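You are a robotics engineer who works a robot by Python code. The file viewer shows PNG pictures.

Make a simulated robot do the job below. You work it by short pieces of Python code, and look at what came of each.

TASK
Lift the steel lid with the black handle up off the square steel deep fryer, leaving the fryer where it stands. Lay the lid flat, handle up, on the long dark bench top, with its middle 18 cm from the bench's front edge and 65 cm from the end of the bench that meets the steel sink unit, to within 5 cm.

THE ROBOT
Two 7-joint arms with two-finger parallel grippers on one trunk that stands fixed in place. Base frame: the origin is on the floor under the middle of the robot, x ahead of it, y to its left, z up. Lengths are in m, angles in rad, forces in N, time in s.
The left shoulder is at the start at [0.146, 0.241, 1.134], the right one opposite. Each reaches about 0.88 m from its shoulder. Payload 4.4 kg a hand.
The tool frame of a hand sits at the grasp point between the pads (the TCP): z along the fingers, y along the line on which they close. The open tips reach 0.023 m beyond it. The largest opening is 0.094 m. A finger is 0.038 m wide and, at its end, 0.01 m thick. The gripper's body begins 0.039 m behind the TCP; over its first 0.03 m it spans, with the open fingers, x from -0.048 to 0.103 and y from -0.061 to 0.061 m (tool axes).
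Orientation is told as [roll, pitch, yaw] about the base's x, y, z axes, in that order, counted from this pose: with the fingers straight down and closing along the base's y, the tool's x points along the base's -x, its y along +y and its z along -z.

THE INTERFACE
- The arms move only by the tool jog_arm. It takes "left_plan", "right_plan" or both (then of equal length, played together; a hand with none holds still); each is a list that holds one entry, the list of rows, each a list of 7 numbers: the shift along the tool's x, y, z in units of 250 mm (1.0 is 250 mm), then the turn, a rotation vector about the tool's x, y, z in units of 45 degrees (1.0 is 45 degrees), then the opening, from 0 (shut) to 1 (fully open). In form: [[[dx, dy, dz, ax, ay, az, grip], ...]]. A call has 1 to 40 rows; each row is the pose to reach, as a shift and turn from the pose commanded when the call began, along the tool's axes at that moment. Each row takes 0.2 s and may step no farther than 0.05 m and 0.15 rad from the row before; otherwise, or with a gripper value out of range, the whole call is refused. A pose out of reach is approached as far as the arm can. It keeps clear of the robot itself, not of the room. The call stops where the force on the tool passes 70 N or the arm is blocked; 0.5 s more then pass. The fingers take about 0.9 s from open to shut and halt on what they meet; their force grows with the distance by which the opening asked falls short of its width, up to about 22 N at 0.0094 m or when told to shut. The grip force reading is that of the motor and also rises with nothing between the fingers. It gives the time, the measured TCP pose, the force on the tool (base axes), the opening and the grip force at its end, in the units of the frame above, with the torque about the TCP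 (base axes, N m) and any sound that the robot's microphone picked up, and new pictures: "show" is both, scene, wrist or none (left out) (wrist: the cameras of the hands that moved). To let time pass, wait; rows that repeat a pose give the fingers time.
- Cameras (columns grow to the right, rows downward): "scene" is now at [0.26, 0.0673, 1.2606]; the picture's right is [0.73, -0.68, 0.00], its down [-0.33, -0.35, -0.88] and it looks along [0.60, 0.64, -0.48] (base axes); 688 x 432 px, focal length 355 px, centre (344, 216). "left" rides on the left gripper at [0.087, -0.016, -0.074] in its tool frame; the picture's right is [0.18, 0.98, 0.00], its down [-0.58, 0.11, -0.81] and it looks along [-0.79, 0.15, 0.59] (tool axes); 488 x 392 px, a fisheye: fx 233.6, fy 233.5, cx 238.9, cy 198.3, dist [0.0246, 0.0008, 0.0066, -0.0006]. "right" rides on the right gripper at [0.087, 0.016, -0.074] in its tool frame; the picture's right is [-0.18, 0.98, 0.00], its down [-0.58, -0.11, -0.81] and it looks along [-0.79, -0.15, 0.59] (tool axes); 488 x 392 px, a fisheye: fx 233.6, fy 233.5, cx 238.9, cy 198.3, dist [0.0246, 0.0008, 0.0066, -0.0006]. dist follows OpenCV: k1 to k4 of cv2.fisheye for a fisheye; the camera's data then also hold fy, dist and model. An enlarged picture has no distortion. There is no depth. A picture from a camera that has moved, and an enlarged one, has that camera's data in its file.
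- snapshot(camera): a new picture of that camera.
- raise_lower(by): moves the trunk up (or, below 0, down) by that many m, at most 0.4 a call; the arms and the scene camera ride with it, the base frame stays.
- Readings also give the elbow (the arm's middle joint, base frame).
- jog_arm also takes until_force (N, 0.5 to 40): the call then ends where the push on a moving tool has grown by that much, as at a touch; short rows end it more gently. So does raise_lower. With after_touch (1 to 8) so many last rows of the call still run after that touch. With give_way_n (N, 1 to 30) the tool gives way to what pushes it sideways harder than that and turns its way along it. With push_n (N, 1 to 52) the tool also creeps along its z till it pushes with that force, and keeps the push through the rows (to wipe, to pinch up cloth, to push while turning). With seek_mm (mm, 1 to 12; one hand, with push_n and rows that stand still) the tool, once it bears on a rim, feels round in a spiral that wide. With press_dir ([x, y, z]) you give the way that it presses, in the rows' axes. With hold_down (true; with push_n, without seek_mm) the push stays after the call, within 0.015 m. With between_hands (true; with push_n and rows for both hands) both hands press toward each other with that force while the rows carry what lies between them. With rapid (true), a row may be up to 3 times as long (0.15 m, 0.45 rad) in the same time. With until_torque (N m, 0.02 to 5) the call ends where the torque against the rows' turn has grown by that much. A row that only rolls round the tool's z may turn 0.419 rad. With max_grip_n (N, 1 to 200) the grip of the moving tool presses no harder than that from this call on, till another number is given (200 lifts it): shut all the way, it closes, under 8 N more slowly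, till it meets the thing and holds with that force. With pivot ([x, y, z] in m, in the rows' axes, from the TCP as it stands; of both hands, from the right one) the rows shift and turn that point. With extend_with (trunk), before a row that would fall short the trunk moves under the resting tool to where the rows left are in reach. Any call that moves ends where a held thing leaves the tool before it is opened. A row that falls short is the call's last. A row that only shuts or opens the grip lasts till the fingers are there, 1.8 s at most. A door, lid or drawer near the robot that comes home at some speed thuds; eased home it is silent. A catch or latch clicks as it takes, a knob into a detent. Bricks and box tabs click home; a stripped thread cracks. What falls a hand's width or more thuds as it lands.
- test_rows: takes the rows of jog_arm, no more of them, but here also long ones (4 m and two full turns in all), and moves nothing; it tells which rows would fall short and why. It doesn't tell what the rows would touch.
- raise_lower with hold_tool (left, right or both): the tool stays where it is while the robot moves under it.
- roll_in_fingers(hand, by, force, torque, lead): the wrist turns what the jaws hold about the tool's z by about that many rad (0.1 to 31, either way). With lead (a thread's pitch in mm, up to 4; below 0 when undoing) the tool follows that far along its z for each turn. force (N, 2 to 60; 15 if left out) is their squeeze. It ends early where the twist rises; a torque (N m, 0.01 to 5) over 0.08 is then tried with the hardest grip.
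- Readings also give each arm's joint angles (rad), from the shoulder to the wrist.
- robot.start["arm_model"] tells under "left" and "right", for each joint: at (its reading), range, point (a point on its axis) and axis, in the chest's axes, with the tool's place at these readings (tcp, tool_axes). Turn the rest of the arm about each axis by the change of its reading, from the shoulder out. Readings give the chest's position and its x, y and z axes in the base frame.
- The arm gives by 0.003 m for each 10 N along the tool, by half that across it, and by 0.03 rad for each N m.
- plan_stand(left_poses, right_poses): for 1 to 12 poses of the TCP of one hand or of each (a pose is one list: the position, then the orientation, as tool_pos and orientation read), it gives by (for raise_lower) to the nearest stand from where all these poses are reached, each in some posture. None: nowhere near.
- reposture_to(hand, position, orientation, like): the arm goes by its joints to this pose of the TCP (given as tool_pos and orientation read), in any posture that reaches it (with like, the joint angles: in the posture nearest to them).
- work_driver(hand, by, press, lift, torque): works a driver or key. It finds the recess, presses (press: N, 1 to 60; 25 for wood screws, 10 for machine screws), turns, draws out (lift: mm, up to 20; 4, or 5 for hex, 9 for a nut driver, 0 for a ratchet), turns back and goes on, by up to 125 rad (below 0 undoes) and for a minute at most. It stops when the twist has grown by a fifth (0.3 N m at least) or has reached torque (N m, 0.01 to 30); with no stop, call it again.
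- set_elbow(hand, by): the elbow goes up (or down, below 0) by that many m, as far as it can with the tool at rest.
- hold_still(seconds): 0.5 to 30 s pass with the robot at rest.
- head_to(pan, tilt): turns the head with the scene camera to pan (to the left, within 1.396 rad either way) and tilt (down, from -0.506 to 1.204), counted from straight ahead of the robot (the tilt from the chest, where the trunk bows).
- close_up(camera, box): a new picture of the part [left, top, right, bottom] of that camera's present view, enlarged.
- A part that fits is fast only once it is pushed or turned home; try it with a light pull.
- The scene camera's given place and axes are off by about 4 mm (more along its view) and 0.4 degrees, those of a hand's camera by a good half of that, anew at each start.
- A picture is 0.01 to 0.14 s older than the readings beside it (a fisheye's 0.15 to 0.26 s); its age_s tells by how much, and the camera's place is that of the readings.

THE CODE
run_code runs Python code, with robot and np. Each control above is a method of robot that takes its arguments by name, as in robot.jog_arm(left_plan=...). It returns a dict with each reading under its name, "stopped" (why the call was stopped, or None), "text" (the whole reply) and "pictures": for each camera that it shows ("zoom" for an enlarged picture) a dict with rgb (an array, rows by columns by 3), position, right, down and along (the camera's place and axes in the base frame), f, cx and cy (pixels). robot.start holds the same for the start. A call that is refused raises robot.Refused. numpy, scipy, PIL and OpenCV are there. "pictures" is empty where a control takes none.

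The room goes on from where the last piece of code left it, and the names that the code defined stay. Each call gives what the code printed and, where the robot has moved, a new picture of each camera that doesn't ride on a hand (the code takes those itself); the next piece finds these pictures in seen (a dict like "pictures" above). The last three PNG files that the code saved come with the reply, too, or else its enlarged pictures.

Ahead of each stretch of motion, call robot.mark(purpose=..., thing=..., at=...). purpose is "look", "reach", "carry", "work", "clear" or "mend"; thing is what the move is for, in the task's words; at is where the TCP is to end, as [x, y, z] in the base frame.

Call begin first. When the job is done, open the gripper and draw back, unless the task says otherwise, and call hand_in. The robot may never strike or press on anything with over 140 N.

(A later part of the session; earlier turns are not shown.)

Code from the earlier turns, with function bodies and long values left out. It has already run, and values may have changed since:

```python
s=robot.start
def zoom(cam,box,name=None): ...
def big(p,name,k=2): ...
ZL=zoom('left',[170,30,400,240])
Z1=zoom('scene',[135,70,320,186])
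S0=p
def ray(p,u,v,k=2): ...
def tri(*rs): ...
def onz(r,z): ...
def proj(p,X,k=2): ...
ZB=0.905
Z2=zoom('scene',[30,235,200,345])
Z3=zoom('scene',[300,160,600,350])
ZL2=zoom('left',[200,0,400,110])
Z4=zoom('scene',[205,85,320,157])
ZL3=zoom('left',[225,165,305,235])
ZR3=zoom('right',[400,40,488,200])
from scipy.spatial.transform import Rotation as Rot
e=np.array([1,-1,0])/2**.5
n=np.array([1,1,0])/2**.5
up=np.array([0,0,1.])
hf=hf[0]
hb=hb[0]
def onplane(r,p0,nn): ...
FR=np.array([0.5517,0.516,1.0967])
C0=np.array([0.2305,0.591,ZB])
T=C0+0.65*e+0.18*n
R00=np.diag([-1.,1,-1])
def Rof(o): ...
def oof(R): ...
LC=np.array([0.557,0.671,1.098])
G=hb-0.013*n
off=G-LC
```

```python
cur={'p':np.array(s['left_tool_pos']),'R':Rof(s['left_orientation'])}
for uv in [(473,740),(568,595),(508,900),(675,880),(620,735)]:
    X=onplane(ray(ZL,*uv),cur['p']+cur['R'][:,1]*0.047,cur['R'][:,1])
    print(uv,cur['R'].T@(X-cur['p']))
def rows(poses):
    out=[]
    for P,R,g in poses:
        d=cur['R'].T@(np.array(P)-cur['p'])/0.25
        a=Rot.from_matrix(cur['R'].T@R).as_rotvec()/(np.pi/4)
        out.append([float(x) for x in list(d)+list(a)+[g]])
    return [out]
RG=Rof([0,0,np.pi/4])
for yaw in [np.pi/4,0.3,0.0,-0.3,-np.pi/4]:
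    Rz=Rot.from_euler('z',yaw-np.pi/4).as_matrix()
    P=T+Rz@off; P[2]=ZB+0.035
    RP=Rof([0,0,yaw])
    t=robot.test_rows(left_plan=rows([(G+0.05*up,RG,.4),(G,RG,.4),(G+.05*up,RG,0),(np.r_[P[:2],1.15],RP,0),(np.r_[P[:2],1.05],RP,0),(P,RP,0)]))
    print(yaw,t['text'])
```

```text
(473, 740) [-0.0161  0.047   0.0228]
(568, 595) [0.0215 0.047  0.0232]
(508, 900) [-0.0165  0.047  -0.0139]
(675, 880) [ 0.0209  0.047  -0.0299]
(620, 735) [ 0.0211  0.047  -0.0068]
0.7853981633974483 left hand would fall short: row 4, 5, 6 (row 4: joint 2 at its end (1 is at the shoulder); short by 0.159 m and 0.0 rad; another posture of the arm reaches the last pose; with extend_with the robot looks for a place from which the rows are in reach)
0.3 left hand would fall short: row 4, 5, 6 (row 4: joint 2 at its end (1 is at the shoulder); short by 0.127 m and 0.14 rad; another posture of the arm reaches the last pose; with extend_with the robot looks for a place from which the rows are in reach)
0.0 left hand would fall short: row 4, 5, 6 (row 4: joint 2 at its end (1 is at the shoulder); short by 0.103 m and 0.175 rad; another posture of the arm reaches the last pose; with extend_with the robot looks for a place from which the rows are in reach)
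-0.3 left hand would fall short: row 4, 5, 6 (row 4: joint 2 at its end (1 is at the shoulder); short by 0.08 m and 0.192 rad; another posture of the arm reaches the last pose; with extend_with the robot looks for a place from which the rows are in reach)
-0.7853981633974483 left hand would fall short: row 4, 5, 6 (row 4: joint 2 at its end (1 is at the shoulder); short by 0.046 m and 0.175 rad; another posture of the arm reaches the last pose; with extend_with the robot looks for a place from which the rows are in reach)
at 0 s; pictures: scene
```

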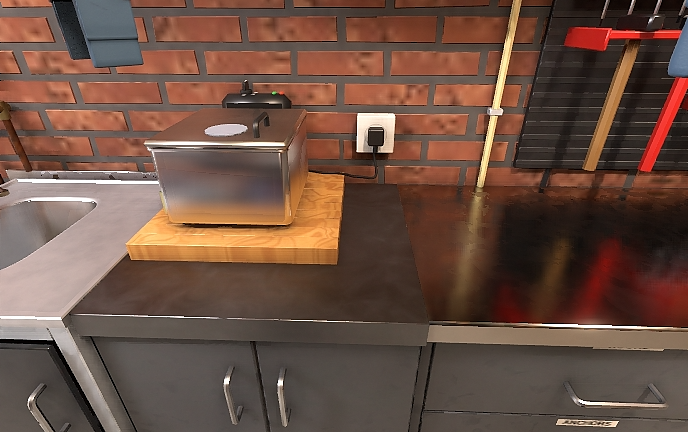

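```python
from scipy.optimize import least_squares
M=s['arm_model']['left']
q0=np.array(M['at']);rng=np.array(M['range']);PT=np.array(M['point']);AX=np.array(M['axis']);AX/=np.linalg.norm(AX,axis=1)[:,None]
CH=(np.array(s['chest position']),np.array(s['chest axes']).T)
def fk(q,ch=None):
    ch=ch or CH
    R=np.eye(3);t=np.zeros(3);pts=[]
    for i in range(7):
        pts.append(R@PT[i]+t)
        Ri=Rot.from_rotvec(AX[i]*(q[i]-q0[i])).as_matrix(); ti=PT[i]-Ri@PT[i]
        t=R@ti+t;R=R@Ri
    P=R@np.array(M['tcp'])+t; RR=R@np.array(M['tool_axes']).T
    return ch[0]+ch[1]@P,ch[1]@RR,np.array([ch[0]+ch[1]@x for x in pts])
print(fk(q0))
def ik(P,R,qi,ch=None,w=0.003):
    def f(q):
        a,b,_=fk(q,ch)
        return np.r_[a-P,0.3*Rot.from_matrix(b@R.T).as_rotvec(),w*(q-qi)]
    r=least_squares(f,np.clip(qi,rng[:,0]+.011,rng[:,1]-.011),bounds=(rng[:,0]+.01,rng[:,1]-.01))
    return r.x,np.linalg.norm(r.fun[:6])
rs=np.random.RandomState(0)
P=T+off;P[2]=ZB+.035
for nm,(PP,RR) in dict(pre=(G+.06*up,RG),above=(np.r_[P[:2],1.15],RG),place=(P,RG),place0=(np.array([0.7816,0.1991,0.94]),Rof([0,0,0]))).items():
    sol=[]
    for k in range(25):
        q,er=ik(PP,RR,rng[:,0]+rs.rand(7)*(rng[:,1]-rng[:,0]))
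        if er<0.003: sol.append(q)
    sol.sort(key=lambda q:q[0])
    print(nm)
    for q in sol: print('  ',q.round(2),fk(q)[2][3].round(2))
```

```text
(array([0.3477, 0.5044, 1.2424]), array([[-1.    ,  0.0003, -0.0001],
       [ 0.0003,  1.    , -0.0002],
       [ 0.0001, -0.0001, -1.    ]]), array([[0.1581, 0.1722, 1.1154],
       [0.1453, 0.2426, 1.1341],
       [0.1102, 0.346 , 1.1607],
       [0.0534, 0.5907, 1.2419],
       [0.1495, 0.5818, 1.3044],
       [0.3477, 0.5044, 1.4044],
       [0.3477, 0.5044, 1.3494]]))
pre
   [-0.82  1.93  1.53  1.36  1.81 -1.86  0.83] [0.24 0.59 1.24]
   [-0.63  1.93  1.33  1.36  1.82 -1.86  0.83] [0.24 0.59 1.24]
   [-0.21  1.93  0.91  1.38  1.85 -1.85  0.84] [0.24 0.59 1.24]
   [ 0.14  1.93  0.56  1.39  1.86 -1.85  0.84] [0.24 0.59 1.24]
   [ 0.35  2.46 -0.36  1.41 -0.62  1.38 -2.64] [0.25 0.49 1.39]
   [ 0.44  1.92  0.27  1.41 -1.28  1.86 -2.3 ] [0.24 0.59 1.24]
   [ 0.54  2.19 -0.17  1.42 -0.98  1.6  -2.43] [0.23 0.55 1.32]
   [ 0.59  1.91  0.13  1.42 -1.29  1.87 -2.3 ] [0.24 0.59 1.24]
   [ 0.77  1.79  0.11  1.43 -1.42  2.   -2.27] [0.26 0.6  1.2 ]
   [ 0.77  1.79  0.1   1.43  1.72 -2.    0.88] [0.26 0.6  1.2 ]
   [ 1.01  1.94 -0.32  1.45  1.88 -1.84  0.84] [0.24 0.59 1.24]
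   [ 1.18  1.94 -0.49  1.46 -1.27  1.84 -2.3 ] [0.24 0.59 1.24]
   [ 1.72  1.93 -1.02  1.48 -1.29  1.85 -2.3 ] [0.24 0.59 1.24]
   [2.11 0.52 1.4  1.49 1.46 2.   2.32] [0.55 0.29 1.2 ]
   [ 2.11  0.52  1.4   1.49 -1.69 -2.   -0.83] [0.55 0.29 1.2 ]
   [ 2.11  0.52  1.4   1.49 -1.69 -2.   -0.83] [0.55 0.29 1.2 ]
   [ 2.11  0.52  1.4   1.49 -1.69 -2.   -0.83] [0.55 0.29 1.2 ]
   [2.31 0.51 1.6  1.49 1.25 1.77 2.37] [0.54 0.27 1.27]
above
   [ 1.97  0.77 -0.82  0.94  1.33 -2.    1.35] [0.55 0.33 1.18]
   [ 1.97  0.77 -0.83  0.94 -1.81  2.   -1.79] [0.55 0.33 1.18]
   [ 1.97  0.77 -0.82  0.93  1.33 -2.    1.35] [0.55 0.33 1.18]
   [ 1.97  0.77 -0.83  0.94  1.33 -2.    1.35] [0.55 0.33 1.18]
   [ 1.97  0.77 -0.83  0.94  1.34 -2.    1.35] [0.55 0.33 1.18]
   [ 2.19 -0.02  1.39  0.94 -1.32 -2.    0.36] [0.53 0.09 1.18]
   [ 2.19 -0.02  1.39  0.94  1.82  2.   -2.78] [0.53 0.09 1.18]
   [ 2.25  0.88 -1.55  0.94 -1.25  1.7  -1.81] [0.53 0.34 1.26]
   [ 2.37 -0.01  1.83  0.94 -1.7  -1.8   0.35] [0.52 0.08 1.23]
   [ 2.44  0.84 -2.01  0.94  2.24 -1.53  1.24] [0.51 0.32 1.31]
   [ 2.45  0.84 -2.01  0.94  2.24 -1.53  1.24] [0.51 0.32 1.31]
   [ 2.55  0.78 -2.3   0.94  2.48 -1.44  1.15] [0.5  0.3  1.33]
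   [ 2.55  0.77 -2.31  0.94 -0.66  1.44 -1.99] [0.5  0.3  1.33]
place
   [ 1.48  0.49 -0.26  1.08  0.66 -2.    1.19] [0.53 0.3  0.98]
   [ 1.48  0.49 -0.26  1.08  0.66 -2.    1.19] [0.53 0.3  0.98]
   [ 1.48  0.49 -0.26  1.08 -2.48  2.   -1.95] [0.53 0.3  0.98]
   [ 1.48  0.49 -0.26  1.08  0.66 -2.    1.19] [0.53 0.3  0.98]
   [ 1.48  0.49 -0.26  1.08  0.66 -2.    1.19] [0.53 0.3  0.98]
   [ 1.49  0.52 -0.31  1.08 -2.42  1.98 -1.92] [0.53 0.31 0.99]
   [ 1.56  0.67 -0.62  1.08  1.04 -1.84  1.34] [0.53 0.35 1.03]
   [ 1.6   0.71 -0.73  1.09  1.14 -1.79  1.37] [0.53 0.35 1.04]
   [ 1.62 -0.05  0.81  1.09  2.49  2.   -2.62] [0.52 0.13 0.98]
   [ 1.95  0.87 -1.54  1.1  -1.38  1.4  -1.72] [0.54 0.37 1.16]
   [ 1.97  0.87 -1.59  1.1   1.79 -1.37  1.41] [0.54 0.37 1.16]
   [ 2.09  0.85 -1.83  1.09  1.97 -1.27  1.38] [0.54 0.35 1.19]
   [ 2.38  0.04  2.56  1.08 -2.12 -1.18  0.38] [0.52 0.09 1.22]
place0
   [ 1.39  0.67 -0.44  1.37  0.95 -2.    0.63] [0.51 0.37 0.98]
   [ 1.5   0.82 -0.72  1.37  1.21 -1.83  0.73] [0.51 0.4  1.03]
   [ 1.51  0.84 -0.75  1.37  1.23 -1.8   0.74] [0.51 0.4  1.03]
   [ 1.55  0.87 -0.83  1.38  1.29 -1.76  0.75] [0.51 0.41 1.05]
   [ 1.58  0.89 -0.89  1.38 -1.81  1.72 -2.38] [0.51 0.41 1.06]
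   [ 1.64 -0.23  1.02  1.38 -0.94 -2.   -0.5 ] [0.49 0.07 0.98]
   [ 1.65 -0.23  1.03  1.38 -0.95 -2.   -0.5 ] [0.49 0.07 0.98]
   [ 1.75  0.98 -1.22  1.38 -1.6   1.54 -2.35] [0.52 0.42 1.11]
   [ 1.89  1.01 -1.46  1.39 -1.46  1.41 -2.36] [0.52 0.42 1.15]
   [ 2.31  0.91 -2.19  1.38 -0.98  1.04 -2.5 ] [0.52 0.36 1.26]
   [ 2.39 -0.14  2.36  1.37  1.29  1.25  2.52] [0.5  0.03 1.2 ]
   [ 2.41  0.84 -2.39  1.37 -0.79  0.94 -2.59] [0.52 0.33 1.29]
   [ 2.47 -0.04  2.56  1.37 -2.03 -1.12 -0.57] [0.5  0.05 1.24]
   [ 2.47  0.76 -2.56  1.37 -0.6   0.87 -2.7 ] [0.52 0.3  1.3 ]
   [ 2.47 -0.04  2.56  1.37  1.12  1.12  2.57] [0.5  0.05 1.24]
at 0 s; pictures: none, as the robot has not moved
```

```python
PRE=G+0.06*up
for like in [[1.2,1.9,-.5,1.46,1.85,-1.85,.84],[1.5,1.9,-.85,1.48,1.85,-1.85,.84],[1.8,1.9,-1.15,1.48,1.85,-1.85,.84],[2.1,1.85,-1.45,1.48,1.85,-1.85,.84]]:
    q,er=ik(PRE,RG,np.array(like))
    print(q.round(3),er)
    for a in np.linspace(0,1,9):
        Pp,Rr,pts=fk(q0+(q-q0)*a)
        print('   ',Pp.round(3),oof(Rr).round(2),pts[3].round(2))
```

```text
[ 1.198  1.935 -0.503  1.459  1.871 -1.845  0.84 ] 3.7399903589692854e-06
    [0.348 0.504 1.242] [-0.  0. -0.] [0.05 0.59 1.24]
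    [0.384 0.521 1.205] [-0.13  0.    0.06] [0.09 0.61 1.2 ]
    [0.427 0.524 1.173] [-0.21  0.03  0.1 ] [0.13 0.62 1.17]
    [0.472 0.52  1.151] [-0.24  0.07  0.14] [0.17 0.62 1.16]
    [0.513 0.515 1.14 ] [-0.22  0.1   0.21] [0.21 0.62 1.16]
    [0.547 0.517 1.14 ] [-0.16  0.11  0.3 ] [0.24 0.61 1.18]
    [0.57  0.532 1.149] [-0.09  0.1   0.43] [0.25 0.6  1.2 ]
    [0.58  0.561 1.166] [-0.03  0.05  0.59] [0.25 0.6  1.22]
    [0.574 0.604 1.184] [0.   0.   0.79] [0.24 0.59 1.24]
[ 1.525  1.934 -0.825  1.475  1.857 -1.848  0.843] 9.042646840832019e-07
    [0.348 0.504 1.242] [-0.  0. -0.] [0.05 0.59 1.24]
    [0.386 0.521 1.2  ] [-0.14  0.    0.05] [0.09 0.61 1.19]
    [0.433 0.521 1.165] [-0.23  0.04  0.08] [0.13 0.62 1.16]
    [0.481 0.512 1.143] [-0.25  0.08  0.12] [0.18 0.62 1.15]
    [0.524 0.504 1.135] [-0.21  0.11  0.17] [0.22 0.61 1.16]
    [0.557 0.505 1.138] [-0.15  0.11  0.27] [0.25 0.61 1.18]
    [0.579 0.522 1.151] [-0.07  0.09  0.41] [0.26 0.6  1.2 ]
    [0.585 0.556 1.169] [-0.02  0.04  0.58] [0.26 0.59 1.23]
    [0.574 0.604 1.184] [0.   0.   0.79] [0.24 0.59 1.24]
[ 1.827  1.933 -1.122  1.486  1.841 -1.85   0.844] 1.146422648737655e-06
    [0.348 0.504 1.242] [-0.  0. -0.] [0.05 0.59 1.24]
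    [0.387 0.52  1.195] [-0.15  0.01  0.05] [0.09 0.61 1.19]
    [0.438 0.517 1.159] [-0.24  0.04  0.07] [0.14 0.62 1.15]
    [0.489 0.504 1.137] [-0.25  0.08  0.09] [0.19 0.62 1.15]
    [0.534 0.493 1.131] [-0.21  0.11  0.14] [0.24 0.61 1.16]
    [0.567 0.495 1.138] [-0.13  0.11  0.25] [0.26 0.6  1.18]
    [0.586 0.515 1.155] [-0.06  0.08  0.4 ] [0.27 0.6  1.21]
    [0.588 0.553 1.174] [-0.01  0.03  0.58] [0.26 0.59 1.23]
    [0.574 0.604 1.184] [-0.    0.    0.79] [0.24 0.59 1.24]
[ 2.129  1.933 -1.419  1.492  1.823 -1.852  0.845] 2.854086942540518e-06
    [0.348 0.504 1.242] [-0.  0. -0.] [0.05 0.59 1.24]
    [0.389 0.52  1.191] [-0.16  0.01  0.04] [0.09 0.61 1.18]
    [0.444 0.513 1.152] [-0.25  0.04  0.05] [0.15 0.62 1.15]
    [0.498 0.495 1.132] [-0.26  0.08  0.06] [0.21 0.62 1.14]
    [0.544 0.482 1.129] [-0.2   0.11  0.12] [0.25 0.61 1.16]
    [0.576 0.486 1.141] [-0.11  0.1   0.23] [0.28 0.6  1.18]
    [0.592 0.51  1.161] [-0.03  0.07  0.39] [0.28 0.59 1.22]
    [0.59  0.552 1.18 ] [0.   0.02 0.58] [0.26 0.59 1.24]
    [0.574 0.604 1.184] [0.   0.   0.79] [0.24 0.59 1.24]
at 0 s; pictures: none, as the robot has not moved
```

```python
def tips(Pp,Rr,w=0.057):
    return np.array([Pp+Rr@np.array([a,b,0.023]) for a in(-.017,.022) for b in(-w,w)])
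for zz in [1.19,1.21,1.23]:
  for like in [[0.8,2.1,-.3,1.46,1.95,-1.75,.84],[1.0,2.1,-.6,1.46,1.95,-1.75,.84],[1.2,2.2,-.9,1.46,2.0,-1.65,.84],[1.5,2.1,-1.1,1.48,1.85,-1.85,.84],[1.9,1.8,-1.3,1.48,1.85,-1.85,.84],[2.4,1.7,-1.8,1.48,1.85,-1.85,.84]]:
    PRE=np.r_[G[:2],zz]
    q,er=ik(PRE,RG,np.array(like))
    tr=[fk(q0+(q-q0)*a) for a in np.linspace(0,1,21)]
    zs=[t[0][2] for t in tr]; i=int(np.argmin(zs))
    print(zz,q.round(2),round(er,4),'min',tr[i][0].round(3),'tips',round(min(tips(t[0],t[1])[:,2].min() for t in tr),3),'elbow',tr[-1][2][3].round(2))
```

```text
1.19 [ 0.93  1.92 -0.2   1.43  1.86 -1.88  0.84] 0.0001 min [0.53  0.531 1.148] tips 1.113 elbow [0.25 0.59 1.24]
1.19 [ 1.16  1.92 -0.44  1.45  1.86 -1.87  0.84] 0.0 min [0.525 0.52  1.143] tips 1.108 elbow [0.25 0.59 1.24]
1.19 [ 1.41  1.93 -0.69  1.46  1.85 -1.87  0.84] 0.0 min [0.534 0.51  1.139] tips 1.103 elbow [0.24 0.59 1.24]
1.19 [ 1.66  1.93 -0.94  1.47  1.84 -1.87  0.84] 0.0 min [0.527 0.501 1.135] tips 1.099 elbow [0.24 0.59 1.24]
1.19 [ 1.96  1.93 -1.24  1.48  1.83 -1.87  0.84] 0.0 min [0.521 0.494 1.132] tips 1.095 elbow [0.24 0.59 1.24]
1.19 [ 2.46  1.93 -1.73  1.48  1.8  -1.87  0.84] 0.0 min [0.519 0.484 1.128] tips 1.09 elbow [0.24 0.59 1.24]
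1.21 [ 0.52  2.14 -0.03  1.36  2.09 -1.72  0.74] 0.0001 min [0.544 0.508 1.147] tips 1.111 elbow [0.24 0.56 1.31]
1.21 [ 1.25  1.88 -0.44  1.41  1.81 -1.96  0.85] 0.0001 min [0.522 0.53  1.152] tips 1.117 elbow [0.26 0.59 1.23]
1.21 [ 1.47  1.9  -0.68  1.42  1.82 -1.94  0.84] 0.0 min [0.517 0.519 1.147] tips 1.111 elbow [0.25 0.59 1.24]
1.21 [ 1.7   1.9  -0.91  1.43  1.82 -1.93  0.84] 0.0 min [0.526 0.508 1.143] tips 1.106 elbow [0.25 0.59 1.24]
1.21 [ 1.99  1.91 -1.21  1.44  1.81 -1.93  0.84] 0.0 min [0.52  0.5   1.138] tips 1.101 elbow [0.25 0.59 1.24]
1.21 [ 2.49  1.91 -1.71  1.45  1.8  -1.92  0.84] 0.0 min [0.518 0.488 1.132] tips 1.094 elbow [0.25 0.59 1.25]
1.23 [ 0.47  2.19  0.    1.32  2.14 -1.73  0.71] 0.0001 min [0.535 0.504 1.153] tips 1.115 elbow [0.24 0.55 1.32]
1.23 [ 0.47  2.23 -0.05  1.32  2.19 -1.69  0.68] 0.0001 min [0.539 0.496 1.147] tips 1.109 elbow [0.24 0.54 1.33]
1.23 [ 1.79  1.88 -0.93  1.4   1.79 -2.    0.84] 0.0005 min [0.509 0.517 1.148] tips 1.111 elbow [0.26 0.59 1.24]
1.23 [ 1.81  1.88 -0.96  1.4   1.79 -2.    0.84] 0.0001 min [0.51  0.516 1.148] tips 1.111 elbow [0.26 0.59 1.24]
1.23 [ 2.03  1.88 -1.19  1.4   1.8  -1.99  0.84] 0.0 min [0.519 0.507 1.144] tips 1.107 elbow [0.26 0.59 1.25]
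1.23 [ 2.51  1.89 -1.69  1.41  1.79 -1.97  0.83] 0.0 min [0.518 0.494 1.136] tips 1.098 elbow [0.26 0.59 1.25]
at 0 s; pictures: none, as the robot has not moved
```

```python
P=T+off;P[2]=ZB+.035
p0=cur['p']
def tail(zl=1.17,back=0.0):
    return [(G,RG,.4),(np.r_[G[:2],zl],RG,0),(np.r_[G[:2],zl]+0.1*e-back*n,RG,0),(np.r_[P[:2],1.15],RG,0),(P,RG,0)]
import itertools
for zz,pit,back in itertools.product([1.16,1.19],[0,-0.3,-0.6],[0.03,0.12]):
    mid=(p0+G)/2; mid[2]=zz
    path=[(mid,Rof([0,pit,0.5]),.5),(np.r_[G[:2],1.16]-0.02*n,Rof([0,pit/2,np.pi/4]),.4)]+tail(back=back)
    print(zz,pit,back,robot.test_rows(left_plan=rows(path))['text'][:150])
```

```text
1.16 0 0.03 left hand would fall short: row 6, 7 (row 6: joint 2 at its end (1 is at the shoulder); short by 0.156 m and 0.0 rad; another posture of the arm reach
1.16 0 0.12 left hand would fall short: row 6, 7 (row 6: joint 2 at its end (1 is at the shoulder); short by 0.14 m and 0.0 rad; another posture of the arm reache
1.16 -0.3 0.03 left hand would fall short: row 6, 7 (row 6: joint 2 at its end (1 is at the shoulder); short by 0.156 m and 0.0 rad; another posture of the arm reach
1.16 -0.3 0.12 left hand would fall short: row 6, 7 (row 6: joint 2 at its end (1 is at the shoulder); short by 0.14 m and 0.0 rad; another posture of the arm reache
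1.16 -0.6 0.03 left hand would fall short: row 6, 7 (row 6: joint 2 at its end (1 is at the shoulder); short by 0.156 m and 0.0 rad; another posture of the arm reach
1.16 -0.6 0.12 left hand would fall short: row 6, 7 (row 6: joint 2 at its end (1 is at the shoulder); short by 0.14 m and 0.0 rad; another posture of the arm reache
1.19 0 0.03 left hand would fall short: row 6, 7 (row 6: joint 2 at its end (1 is at the shoulder); short by 0.156 m and 0.0 rad; another posture of the arm reach
1.19 0 0.12 left hand would fall short: row 6, 7 (row 6: joint 2 at its end (1 is at the shoulder); short by 0.14 m and 0.0 rad; another posture of the arm reache
1.19 -0.3 0.03 left hand would fall short: row 6, 7 (row 6: joint 2 at its end (1 is at the shoulder); short by 0.156 m and 0.0 rad; another posture of the arm reach
1.19 -0.3 0.12 left hand would fall short: row 6, 7 (row 6: joint 2 at its end (1 is at the shoulder); short by 0.14 m and 0.0 rad; another posture of the arm reache
1.19 -0.6 0.03 every row is in reach
1.19 -0.6 0.12 left hand would fall short: row 6, 7 (row 6: joint 2 at its end (1 is at the shoulder); short by 0.14 m and 0.0 rad; another posture of the arm reache
at 0 s; pictures: scene
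```

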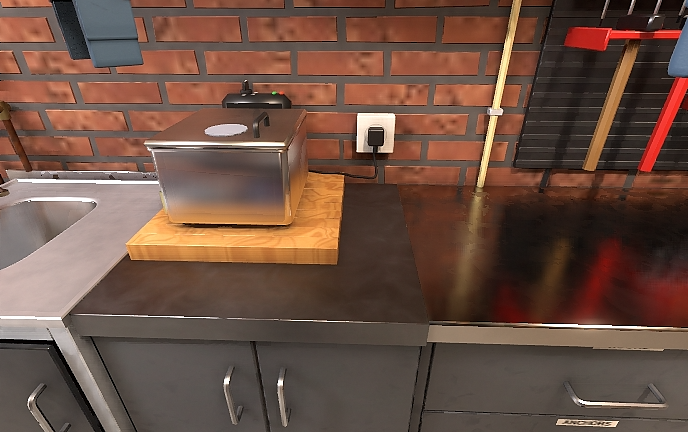

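```python
from scipy.spatial.transform import Slerp
def line(P1,R1,g0,g1,N,P0=None,R0=None,ease=True):
    P0=cur['p'] if P0 is None else P0; R0=cur['R'] if R0 is None else R0
    sl=Slerp([0,1],Rot.from_matrix([R0,R1])); out=[]
    for i in range(1,N+1):
        a=i/N
        if ease: a=0.5*a+0.5*(3*a*a-2*a**3)
        a=min(a,1.0)
        out.append((P0+(P1-P0)*a,sl(a).as_matrix(),g0+(g1-g0)*a))
    return out
def go(poses,**kw):
    r=robot.jog_arm(left_plan=rows(poses),**kw)
    if r['stopped']:
        cur['p']=np.array(r['left_tool_pos']);cur['R']=Rof(r['left_orientation'])
    else:
        cur['p']=np.array(poses[-1][0]);cur['R']=poses[-1][1]
    print('stopped',r['stopped'])
    for k in r:
        if k.startswith('left_') or k in('t','chest position','sound'): print(k,r[k])
    return r
MID=np.array([0.525,0.572,1.205])
path=line(MID,RG,1.0,0.38,8)
print(robot.test_rows(left_plan=rows(path))['text'])
robot.mark(purpose='reach',thing='black handle of the steel lid',at=[float(x) for x in G])
r=go(path,show='wrist')
L1=robot.snapshot(camera='left')['pictures']['left'];big(L1,'l1.png')
ZL4=zoom('left',[130,60,350,250]);big(ZL4,'zl4.png')
```

```text
every row is in reach
stopped None
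t 2.1
left_tool_pos [0.5264, 0.5706, 1.2045]
left_orientation [0.0, 0.002, 0.781]
left_wrist_force [0.1, -0.8, 0.1]
left_wrist_torque [0.02, 0.0, -0.02]
left_grip_width 0.0361
left_finger_force 0.1
left_joint angles [-0.881, 1.824, 1.7, 1.566, 1.848, -1.936, 0.958]
left_elbow [0.2044, 0.5964, 1.2368]
chest position [0.1404, 0.0014, 1.1235]
at 2 s; pictures: scene, l1.png, zl4.png
```

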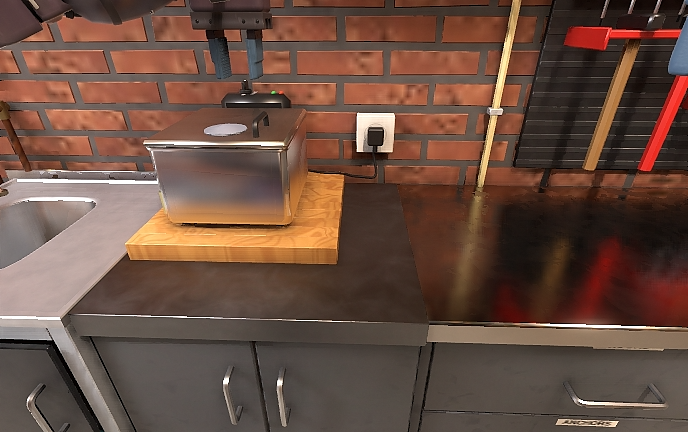

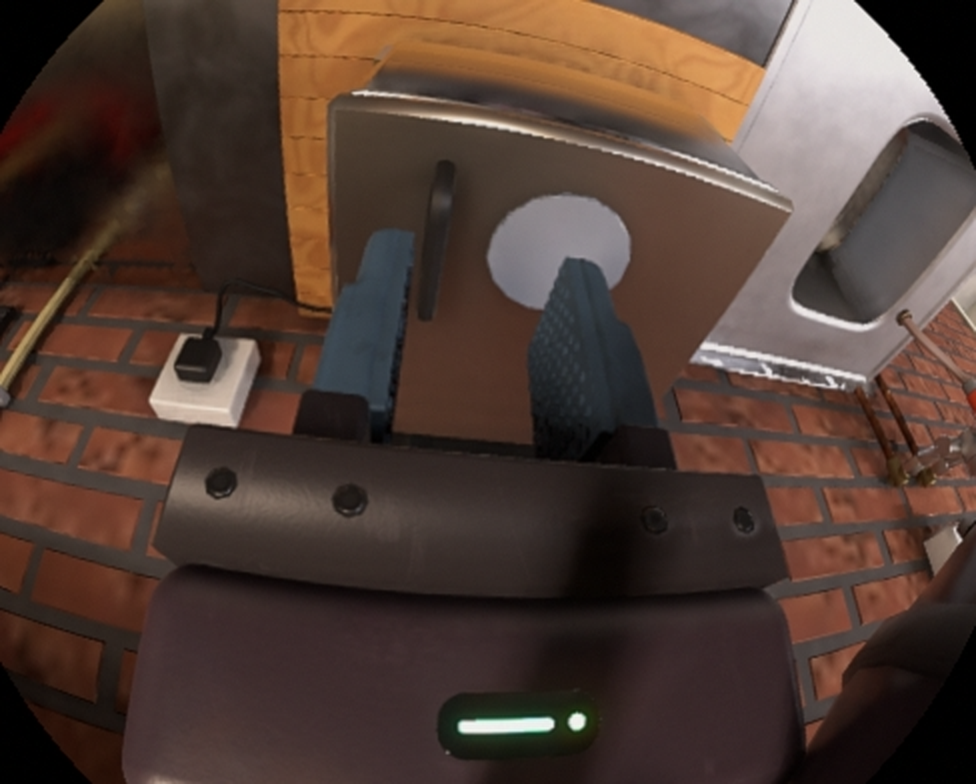

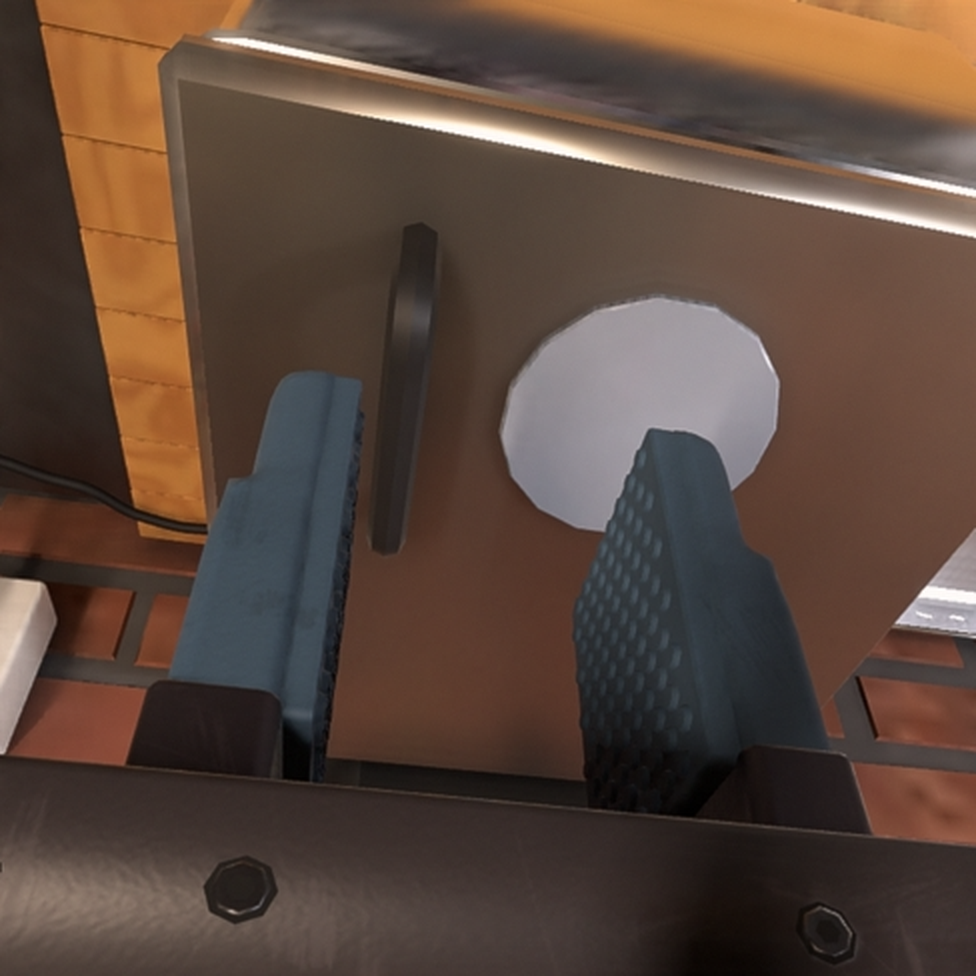

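```python
def en(X): return np.array([X@e,X@n,X[2]])
a=tri(ray(ZL3,371,381),ray(ZL4,420,239)); print('front foot LL',en(a[0]),a[1])
a=tri(ray(ZL3,371,381),ray(ZL4,420,239),ray(Z4,621,627)); print('front foot all',en(a[0]),a[1])
a=tri(ray(ZL,213,775),ray(ZL4,177,79)); print('FR LL',en(a[0]),a[1])
a=tri(ray(ZL,665,580),ray(L1,783,212)); print('FL LL',en(a[0]),a[1])
print('old',en(hf),en(hb),en(G))
for uv in [(410,350),(400,430),(389,520)]: print('bar',en(onz(ray(ZL4,*uv),1.118)))
print('back foot L',en(onz(ray(ZL3,616,626),1.0975)))
for uv in [(177,79),(976,238),(215,510),(340,759),(580,778),(835,697),(976,531)]: print('edge',en(onz(ray(ZL4,*uv),1.0975)))
q1=np.array(r['left_joint angles'])
for zz in [1.17]:
  for like in [[1.2,1.9,-.5,1.46,1.85,-1.85,.84],[1.6,1.9,-.9,1.48,1.85,-1.85,.84],[1.9,1.85,-1.2,1.48,1.85,-1.85,.84],[2.2,1.85,-1.5,1.48,1.85,-1.85,.84]]:
    PRE=np.r_[G[:2],zz]
    q,er=ik(PRE,RG,np.array(like))
    print(q.round(3))
    for a in np.linspace(0,1,7):
        t=fk(q1+(q-q1)*a); print('   ',en(t[0]).round(3),oof(t[1]).round(2),round(tips(t[0],t[1],.028)[:,2].min(),3))
```

```text
front foot LL [-0.0196  0.7791  1.0912] [0.0006, 0.0006]
front foot all [-0.0206  0.7758  1.0971] [0.0027, 0.0015, 0.002]
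FR LL [0.0289 0.7586 1.0899] [0.001, 0.001]
FL LL [-0.1899  0.7609  1.086 ] [0.0014, 0.0014]
old [-0.0215  0.7756  1.0973] [-0.0211  0.8455  1.0971] [-0.0211  0.8325  1.124 ]
bar [-0.0195  0.7882  1.118 ]
bar [-0.0195  0.8082  1.118 ]
bar [-0.0195  0.8353  1.118 ]
back foot L [-0.0234  0.8418  1.0975]
edge [0.0277 0.7552 1.0975]
edge [-0.1331  0.7546  1.0975]
edge [0.0281 0.8591 1.0975]
edge [-0.0121  0.9845  1.0975]
edge [-0.1111  0.9816  1.0975]
edge [-0.1865  0.9097  1.0975]
edge [-0.1853  0.8281  1.0975]
[ 1.174  1.957 -0.537  1.482  1.895 -1.788  0.836]
    [-0.033  0.776  1.206] [0.   0.   0.78] 1.183
    [-0.02   0.784  1.187] [-0.    0.02  0.75] 1.164
    [-0.008  0.793  1.175] [-0.    0.03  0.73] 1.151
    [-0.     0.803  1.169] [0.01 0.02 0.72] 1.146
    [0.    0.813 1.168] [0.01 0.01 0.73] 1.145
    [-0.007  0.823  1.17 ] [0.01 0.   0.75] 1.146
    [-0.021  0.833  1.17 ] [0.   0.   0.79] 1.147
[ 1.58   1.947 -0.923  1.502  1.866 -1.803  0.843]
    [-0.033  0.776  1.206] [0.   0.   0.78] 1.183
    [-0.02   0.785  1.186] [-0.    0.02  0.75] 1.162
    [-0.007  0.794  1.174] [0.   0.02 0.73] 1.15
    [0.001 0.804 1.17 ] [0.01 0.01 0.72] 1.146
    [0.001 0.815 1.17 ] [0.02 0.   0.73] 1.147
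    [-0.007  0.825  1.172] [ 0.02 -0.01  0.76] 1.148
    [-0.021  0.833  1.17 ] [0.   0.   0.79] 1.147
[ 1.883  1.944 -1.217  1.511  1.845 -1.809  0.846]
    [-0.033  0.776  1.206] [0.   0.   0.78] 1.183
    [-0.019  0.785  1.185] [-0.    0.01  0.75] 1.162
    [-0.006  0.796  1.173] [0.01 0.01 0.73] 1.15
    [0.002 0.806 1.171] [0.02 0.   0.73] 1.147
    [0.001 0.817 1.173] [ 0.03 -0.01  0.74] 1.149
    [-0.008  0.826  1.174] [ 0.02 -0.01  0.76] 1.15
    [-0.021  0.833  1.17 ] [0.   0.   0.79] 1.147
[ 2.187  1.943 -1.512  1.515  1.824 -1.815  0.848]
    [-0.033  0.776  1.206] [0.   0.   0.78] 1.183
    [-0.019  0.786  1.184] [0.   0.01 0.75] 1.161
    [-0.004  0.797  1.173] [0.01 0.01 0.73] 1.15
    [0.003 0.809 1.172] [ 0.03 -0.01  0.73] 1.148
    [0.001 0.819 1.176] [ 0.03 -0.02  0.74] 1.151
    [-0.009  0.828  1.177] [ 0.02 -0.02  0.77] 1.153
    [-0.021  0.833  1.17 ] [0.   0.   0.79] 1.147
at 2 s; pictures: none, as the robot has not moved
```

```python
G=-0.020*e+0.834*n+1.121*up
PRE=np.r_[G[:2],1.17]
r=robot.reposture_to(hand='left',position=[float(x) for x in PRE],orientation=[0,0,float(np.pi/4)],like=[1.7,1.945,-1.04,1.505,1.86,-1.805,0.844])
print(r['text'])
cur['p']=PRE.copy();cur['R']=RG
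ZL5=zoom('left',[130,60,350,250]);big(ZL5,'zl5.png')
Z5=zoom('scene',[190,55,350,155]);big(Z5,'z5.png')
print(robot.test_rows(left_plan=rows(tail()))['text'])
```

```text
t: 9.4
left_tool_pos: [0.5763, 0.6046, 1.1682]
left_orientation: [0.005, -0.003, 0.786]
left_wrist_force: [-0.7, 0.2, 0.2]
left_wrist_torque: [-0.03, 0.0, 0.0]
left_grip_width: 0.0361
left_finger_force: 0.1
left_joint angles: [1.477, 1.943, -0.82, 1.491, 1.862, -1.805, 0.838]
left_elbow: [0.2407, 0.5897, 1.2428]
right_tool_pos: [0.4589, 0.0307, 1.2589]
right_orientation: [0.001, 0.001, -0.001]
right_wrist_force: [0.4, 0.2, -0.5]
right_wrist_torque: [0.02, 0.02, 0.02]
right_grip_width: 0.0936
right_finger_force: 0.1
right_joint angles: [2.238, 0.648, -0.778, 1.894, -1.063, 2.011, -1.204]
right_elbow: [0.5432, -0.2635, 1.2612]
trunk travel left (down, up): [-0.131, 0.257]
chest position: [0.1405, 0.0015, 1.1237]
chest axes: [[0.9053, 0.0, -0.4248], [0.0, 1.0, -0.0001], [0.4248, 0.0001, 0.9053]]
head pan, tilt: [0.82, 0.504]
every row is in reach
at 9 s; pictures: scene, zl5.png, z5.png
```

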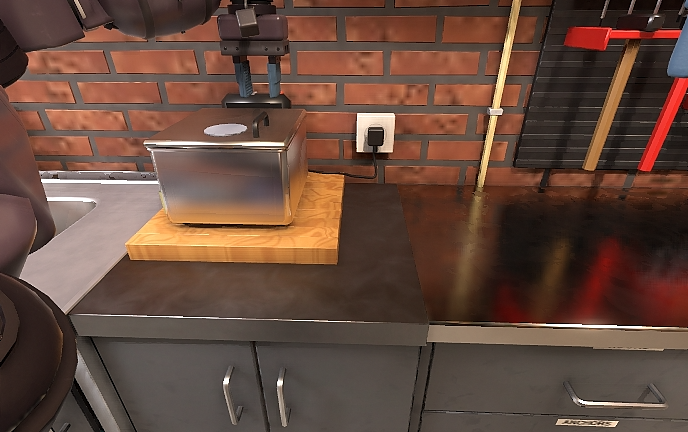

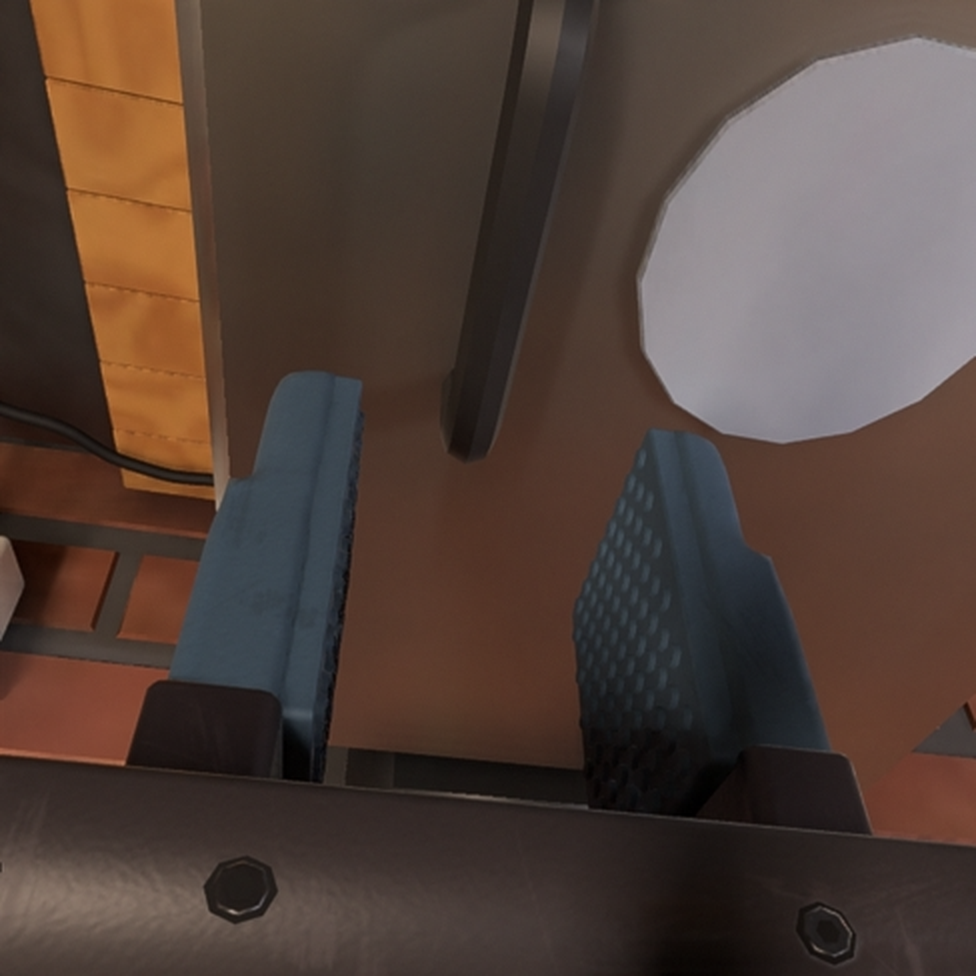

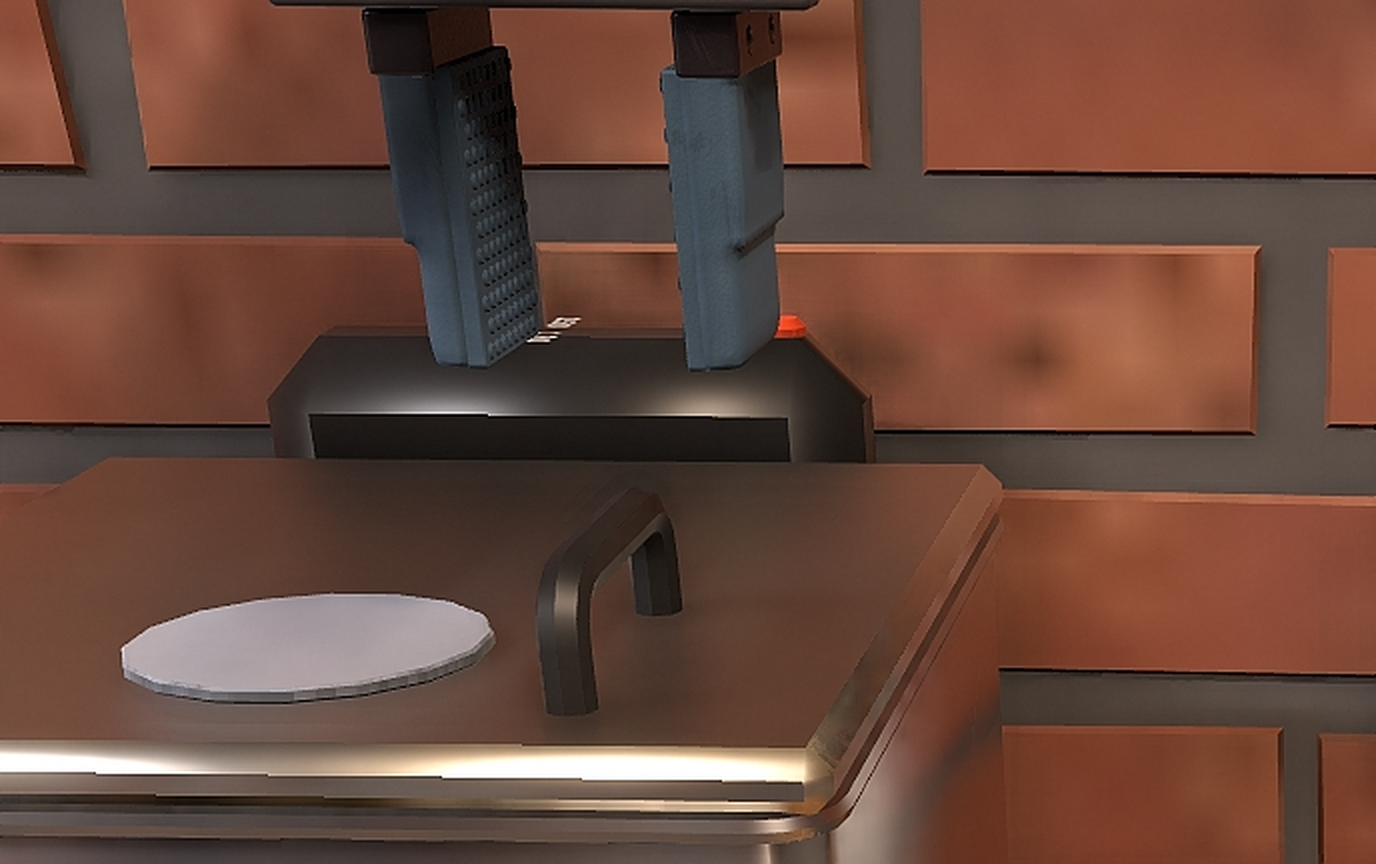

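```python
Pm=np.array(r['left_tool_pos']);Rm=Rof(r['left_orientation'])
print('tcp',en(Pm))
a=tri(ray(ZL5,649,429),ray(Z5,488,367));print('tipL',en(a[0]),a[1],Rm.T@(a[0]-Pm))
a=tri(ray(ZL5,362,380),ray(Z5,688,371));print('tipR',en(a[0]),a[1],Rm.T@(a[0]-Pm))
a=tri(ray(ZL5,574,610),ray(Z5,543,327));print('tipL far',en(a[0]),a[1],Rm.T@(a[0]-Pm))
ZL6=zoom('left',[150,0,370,190]);big(ZL6,'zl6.png')
a=tri(ray(ZL5,470,395),ray(Z5,659,609));print('back foot',en(a[0]),a[1])
a=tri(ray(ZL5,917,38),ray(ZL4,661,297));print('disc front',en(a[0]),a[1])
a=tri(ray(ZL5,641,279),ray(ZL4,502,431));print('disc right',en(a[0]),a[1])
a=tri(ray(ZL5,641,279),ray(ZL4,502,431),ray(Z5,494,634));print('disc right',en(a[0]),a[1])
```

```text
tcp [-0.02    0.835   1.1682]
tipL [-0.0374  0.8087  1.1532] [0.0001, 0.0001] [0.0264 0.0173 0.015 ]
tipR [-0.0009  0.8088  1.1526] [0.0004, 0.0004] [ 0.0263 -0.0192  0.0154]
tipL far [-0.0363  0.842   1.1546] [0.0004, 0.0004] [-0.0069  0.0162  0.0137]
back foot [-0.0202  0.8449  1.0993] [0.0004, 0.0004]
disc front [-0.072   0.7771  1.0998] [0.0003, 0.0003]
disc right [-0.0444  0.815   1.1031] [0.0, 0.0]
disc right [-0.0448  0.8157  1.1019] [0.0001, 0.0003, 0.0003]
at 9 s; pictures: zl6.png
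```

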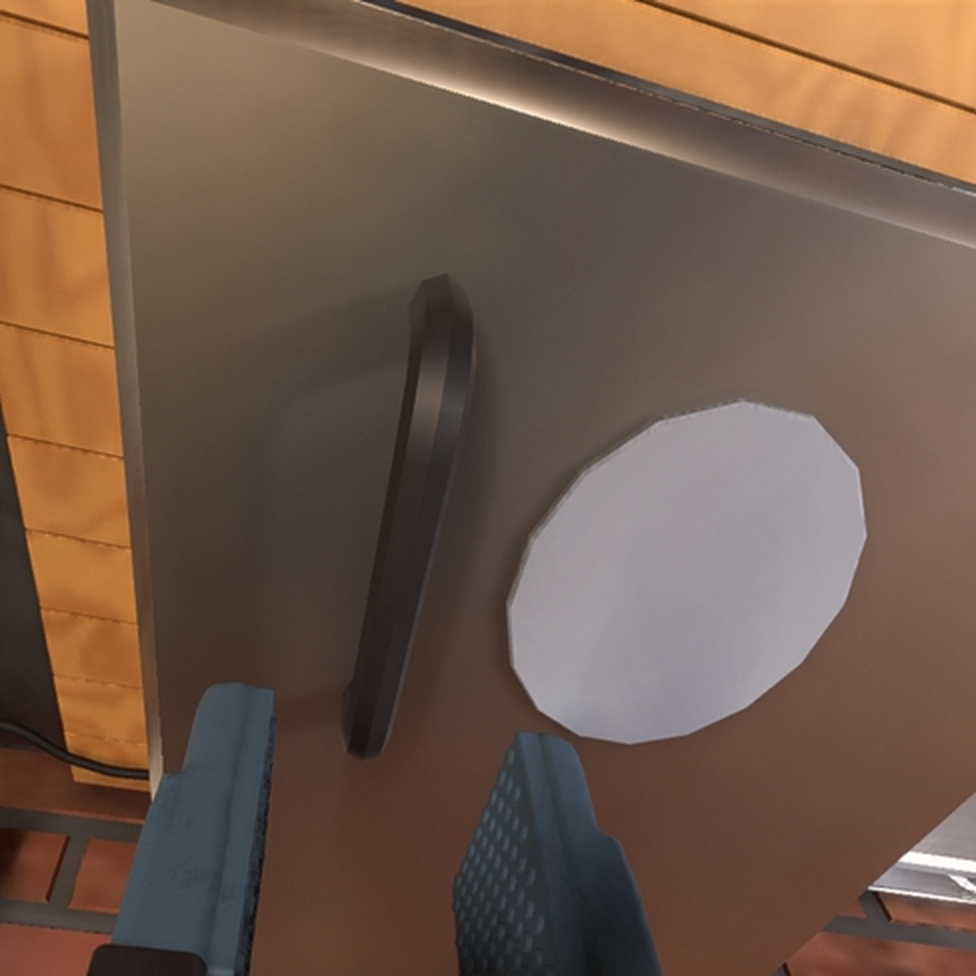

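```python
G=PRE+0.006*n-0.0005*e-0.052*up
robot.mark(purpose='reach',thing='black handle of the steel lid',at=[float(x) for x in G])
path=line(G,RG,0.38,0.27,5)+[(G,RG,0.0)]
r=go(path)
ZL7=zoom('left',[130,40,370,250]);big(ZL7,'zl7.png')
Z6=zoom('scene',[190,65,350,165]);big(Z6,'z6.png')
```

```text
stopped None
t 11.5
left_tool_pos [0.5781, 0.6101, 1.1167]
left_orientation [-0.003, 0.0, 0.787]
left_wrist_force [0.8, -0.1, -0.1]
left_wrist_torque [0.0, -0.01, -0.06]
left_grip_width 0.01
left_finger_force 22.1
left_joint angles [1.391, 1.965, -0.894, 1.532, 1.897, -1.642, 0.82]
left_elbow [0.2327, 0.5872, 1.245]
chest position [0.1401, 0.0014, 1.1239]
at 12 s; pictures: scene, zl7.png, z6.png
```

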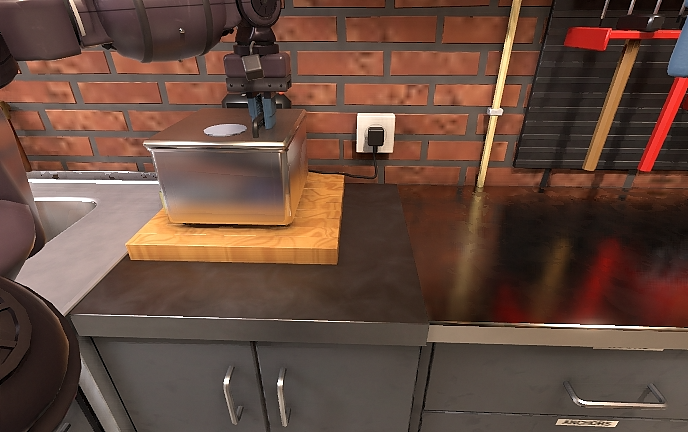

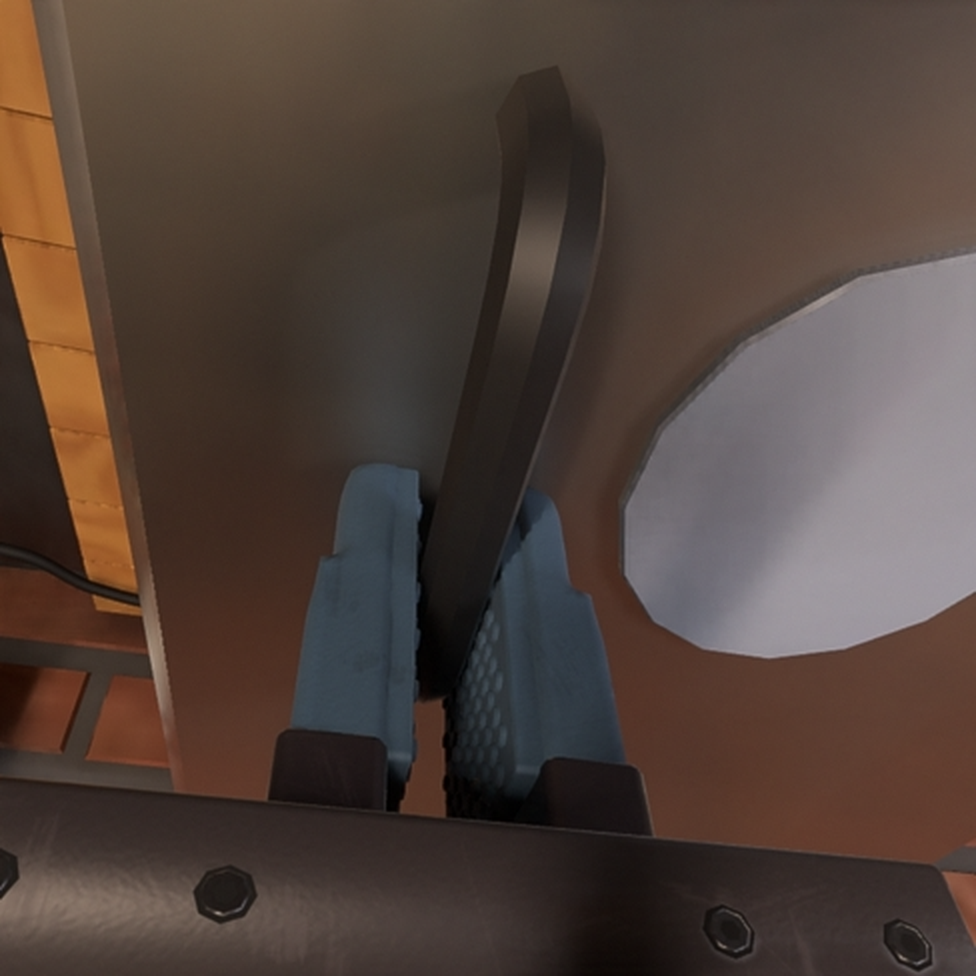

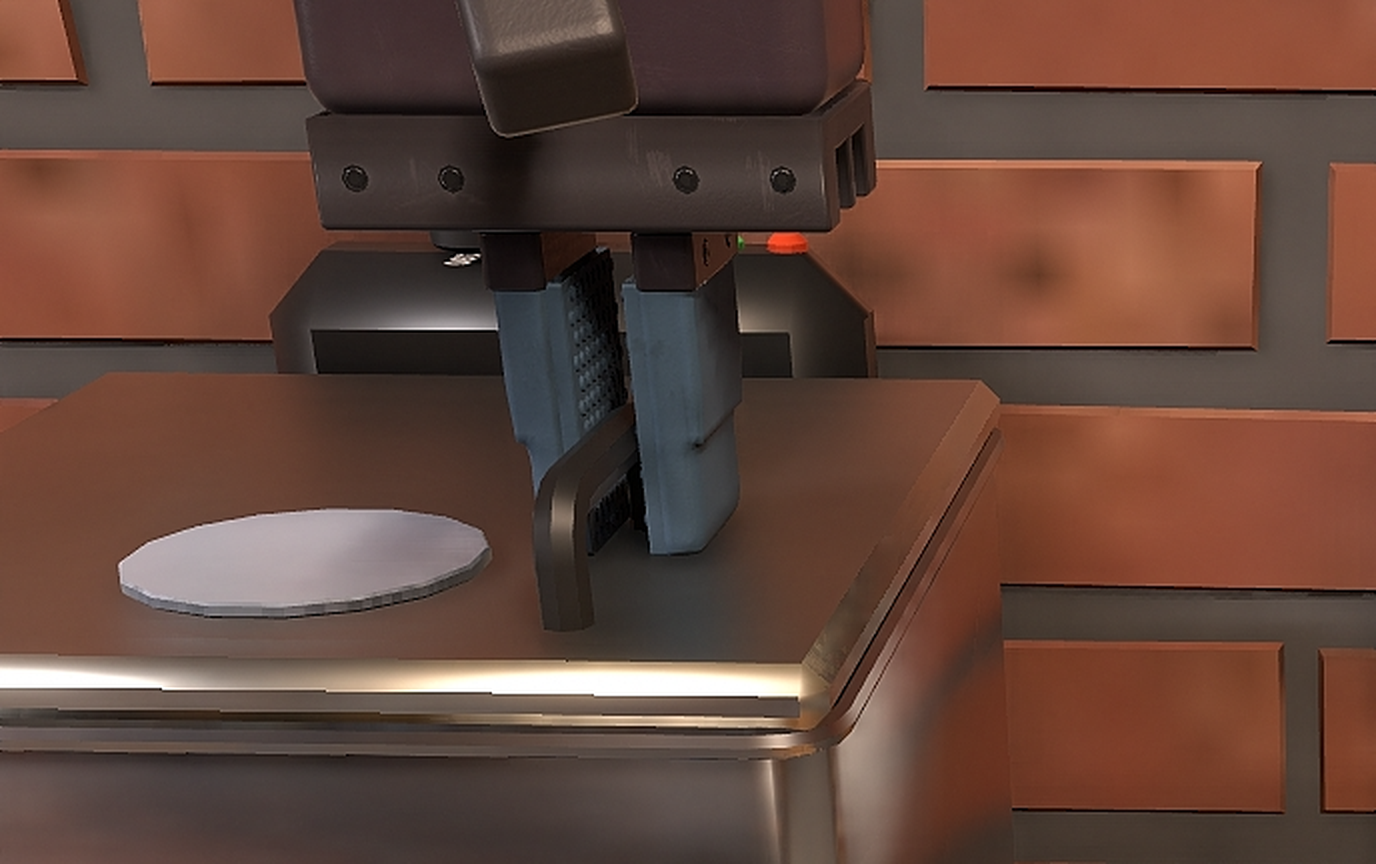

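```python
LC=-0.0795*e+0.876*n+1.092*up
off=np.array(r['left_tool_pos'])-LC;print(en(off))
T=C0+0.004*n+0.65*e+0.18*n
P=T+off;P[2]=0.94;print(P)
robot.mark(purpose='carry',thing='steel lid with the black handle',at=[float(x) for x in P])
r=go(line(G+0.06*up-0.004*n,RG,0,0,6))
ZL8=zoom('left',[130,40,370,250]);big(ZL8,'zl8.png')
Z7=zoom('scene',[120,40,340,178]);big(Z7,'z7.png')
```

```text
[ 0.0569 -0.0358  0.0247]
[0.8351 0.1959 0.94  ]
stopped None
t 13.3
left_tool_pos [0.5768, 0.6064, 1.1775]
left_orientation [-0.005, -0.003, 0.785]
left_wrist_force [-0.4, -0.4, -3.5]
left_wrist_torque [-0.2, -0.04, -0.01]
left_grip_width 0.01
left_finger_force 22.3
left_joint angles [1.464, 1.932, -0.782, 1.464, 1.859, -1.827, 0.831]
left_elbow [0.2455, 0.5895, 1.2422]
chest position [0.1403, 0.0016, 1.1238]
at 13 s; pictures: scene, zl8.png, z7.png
```

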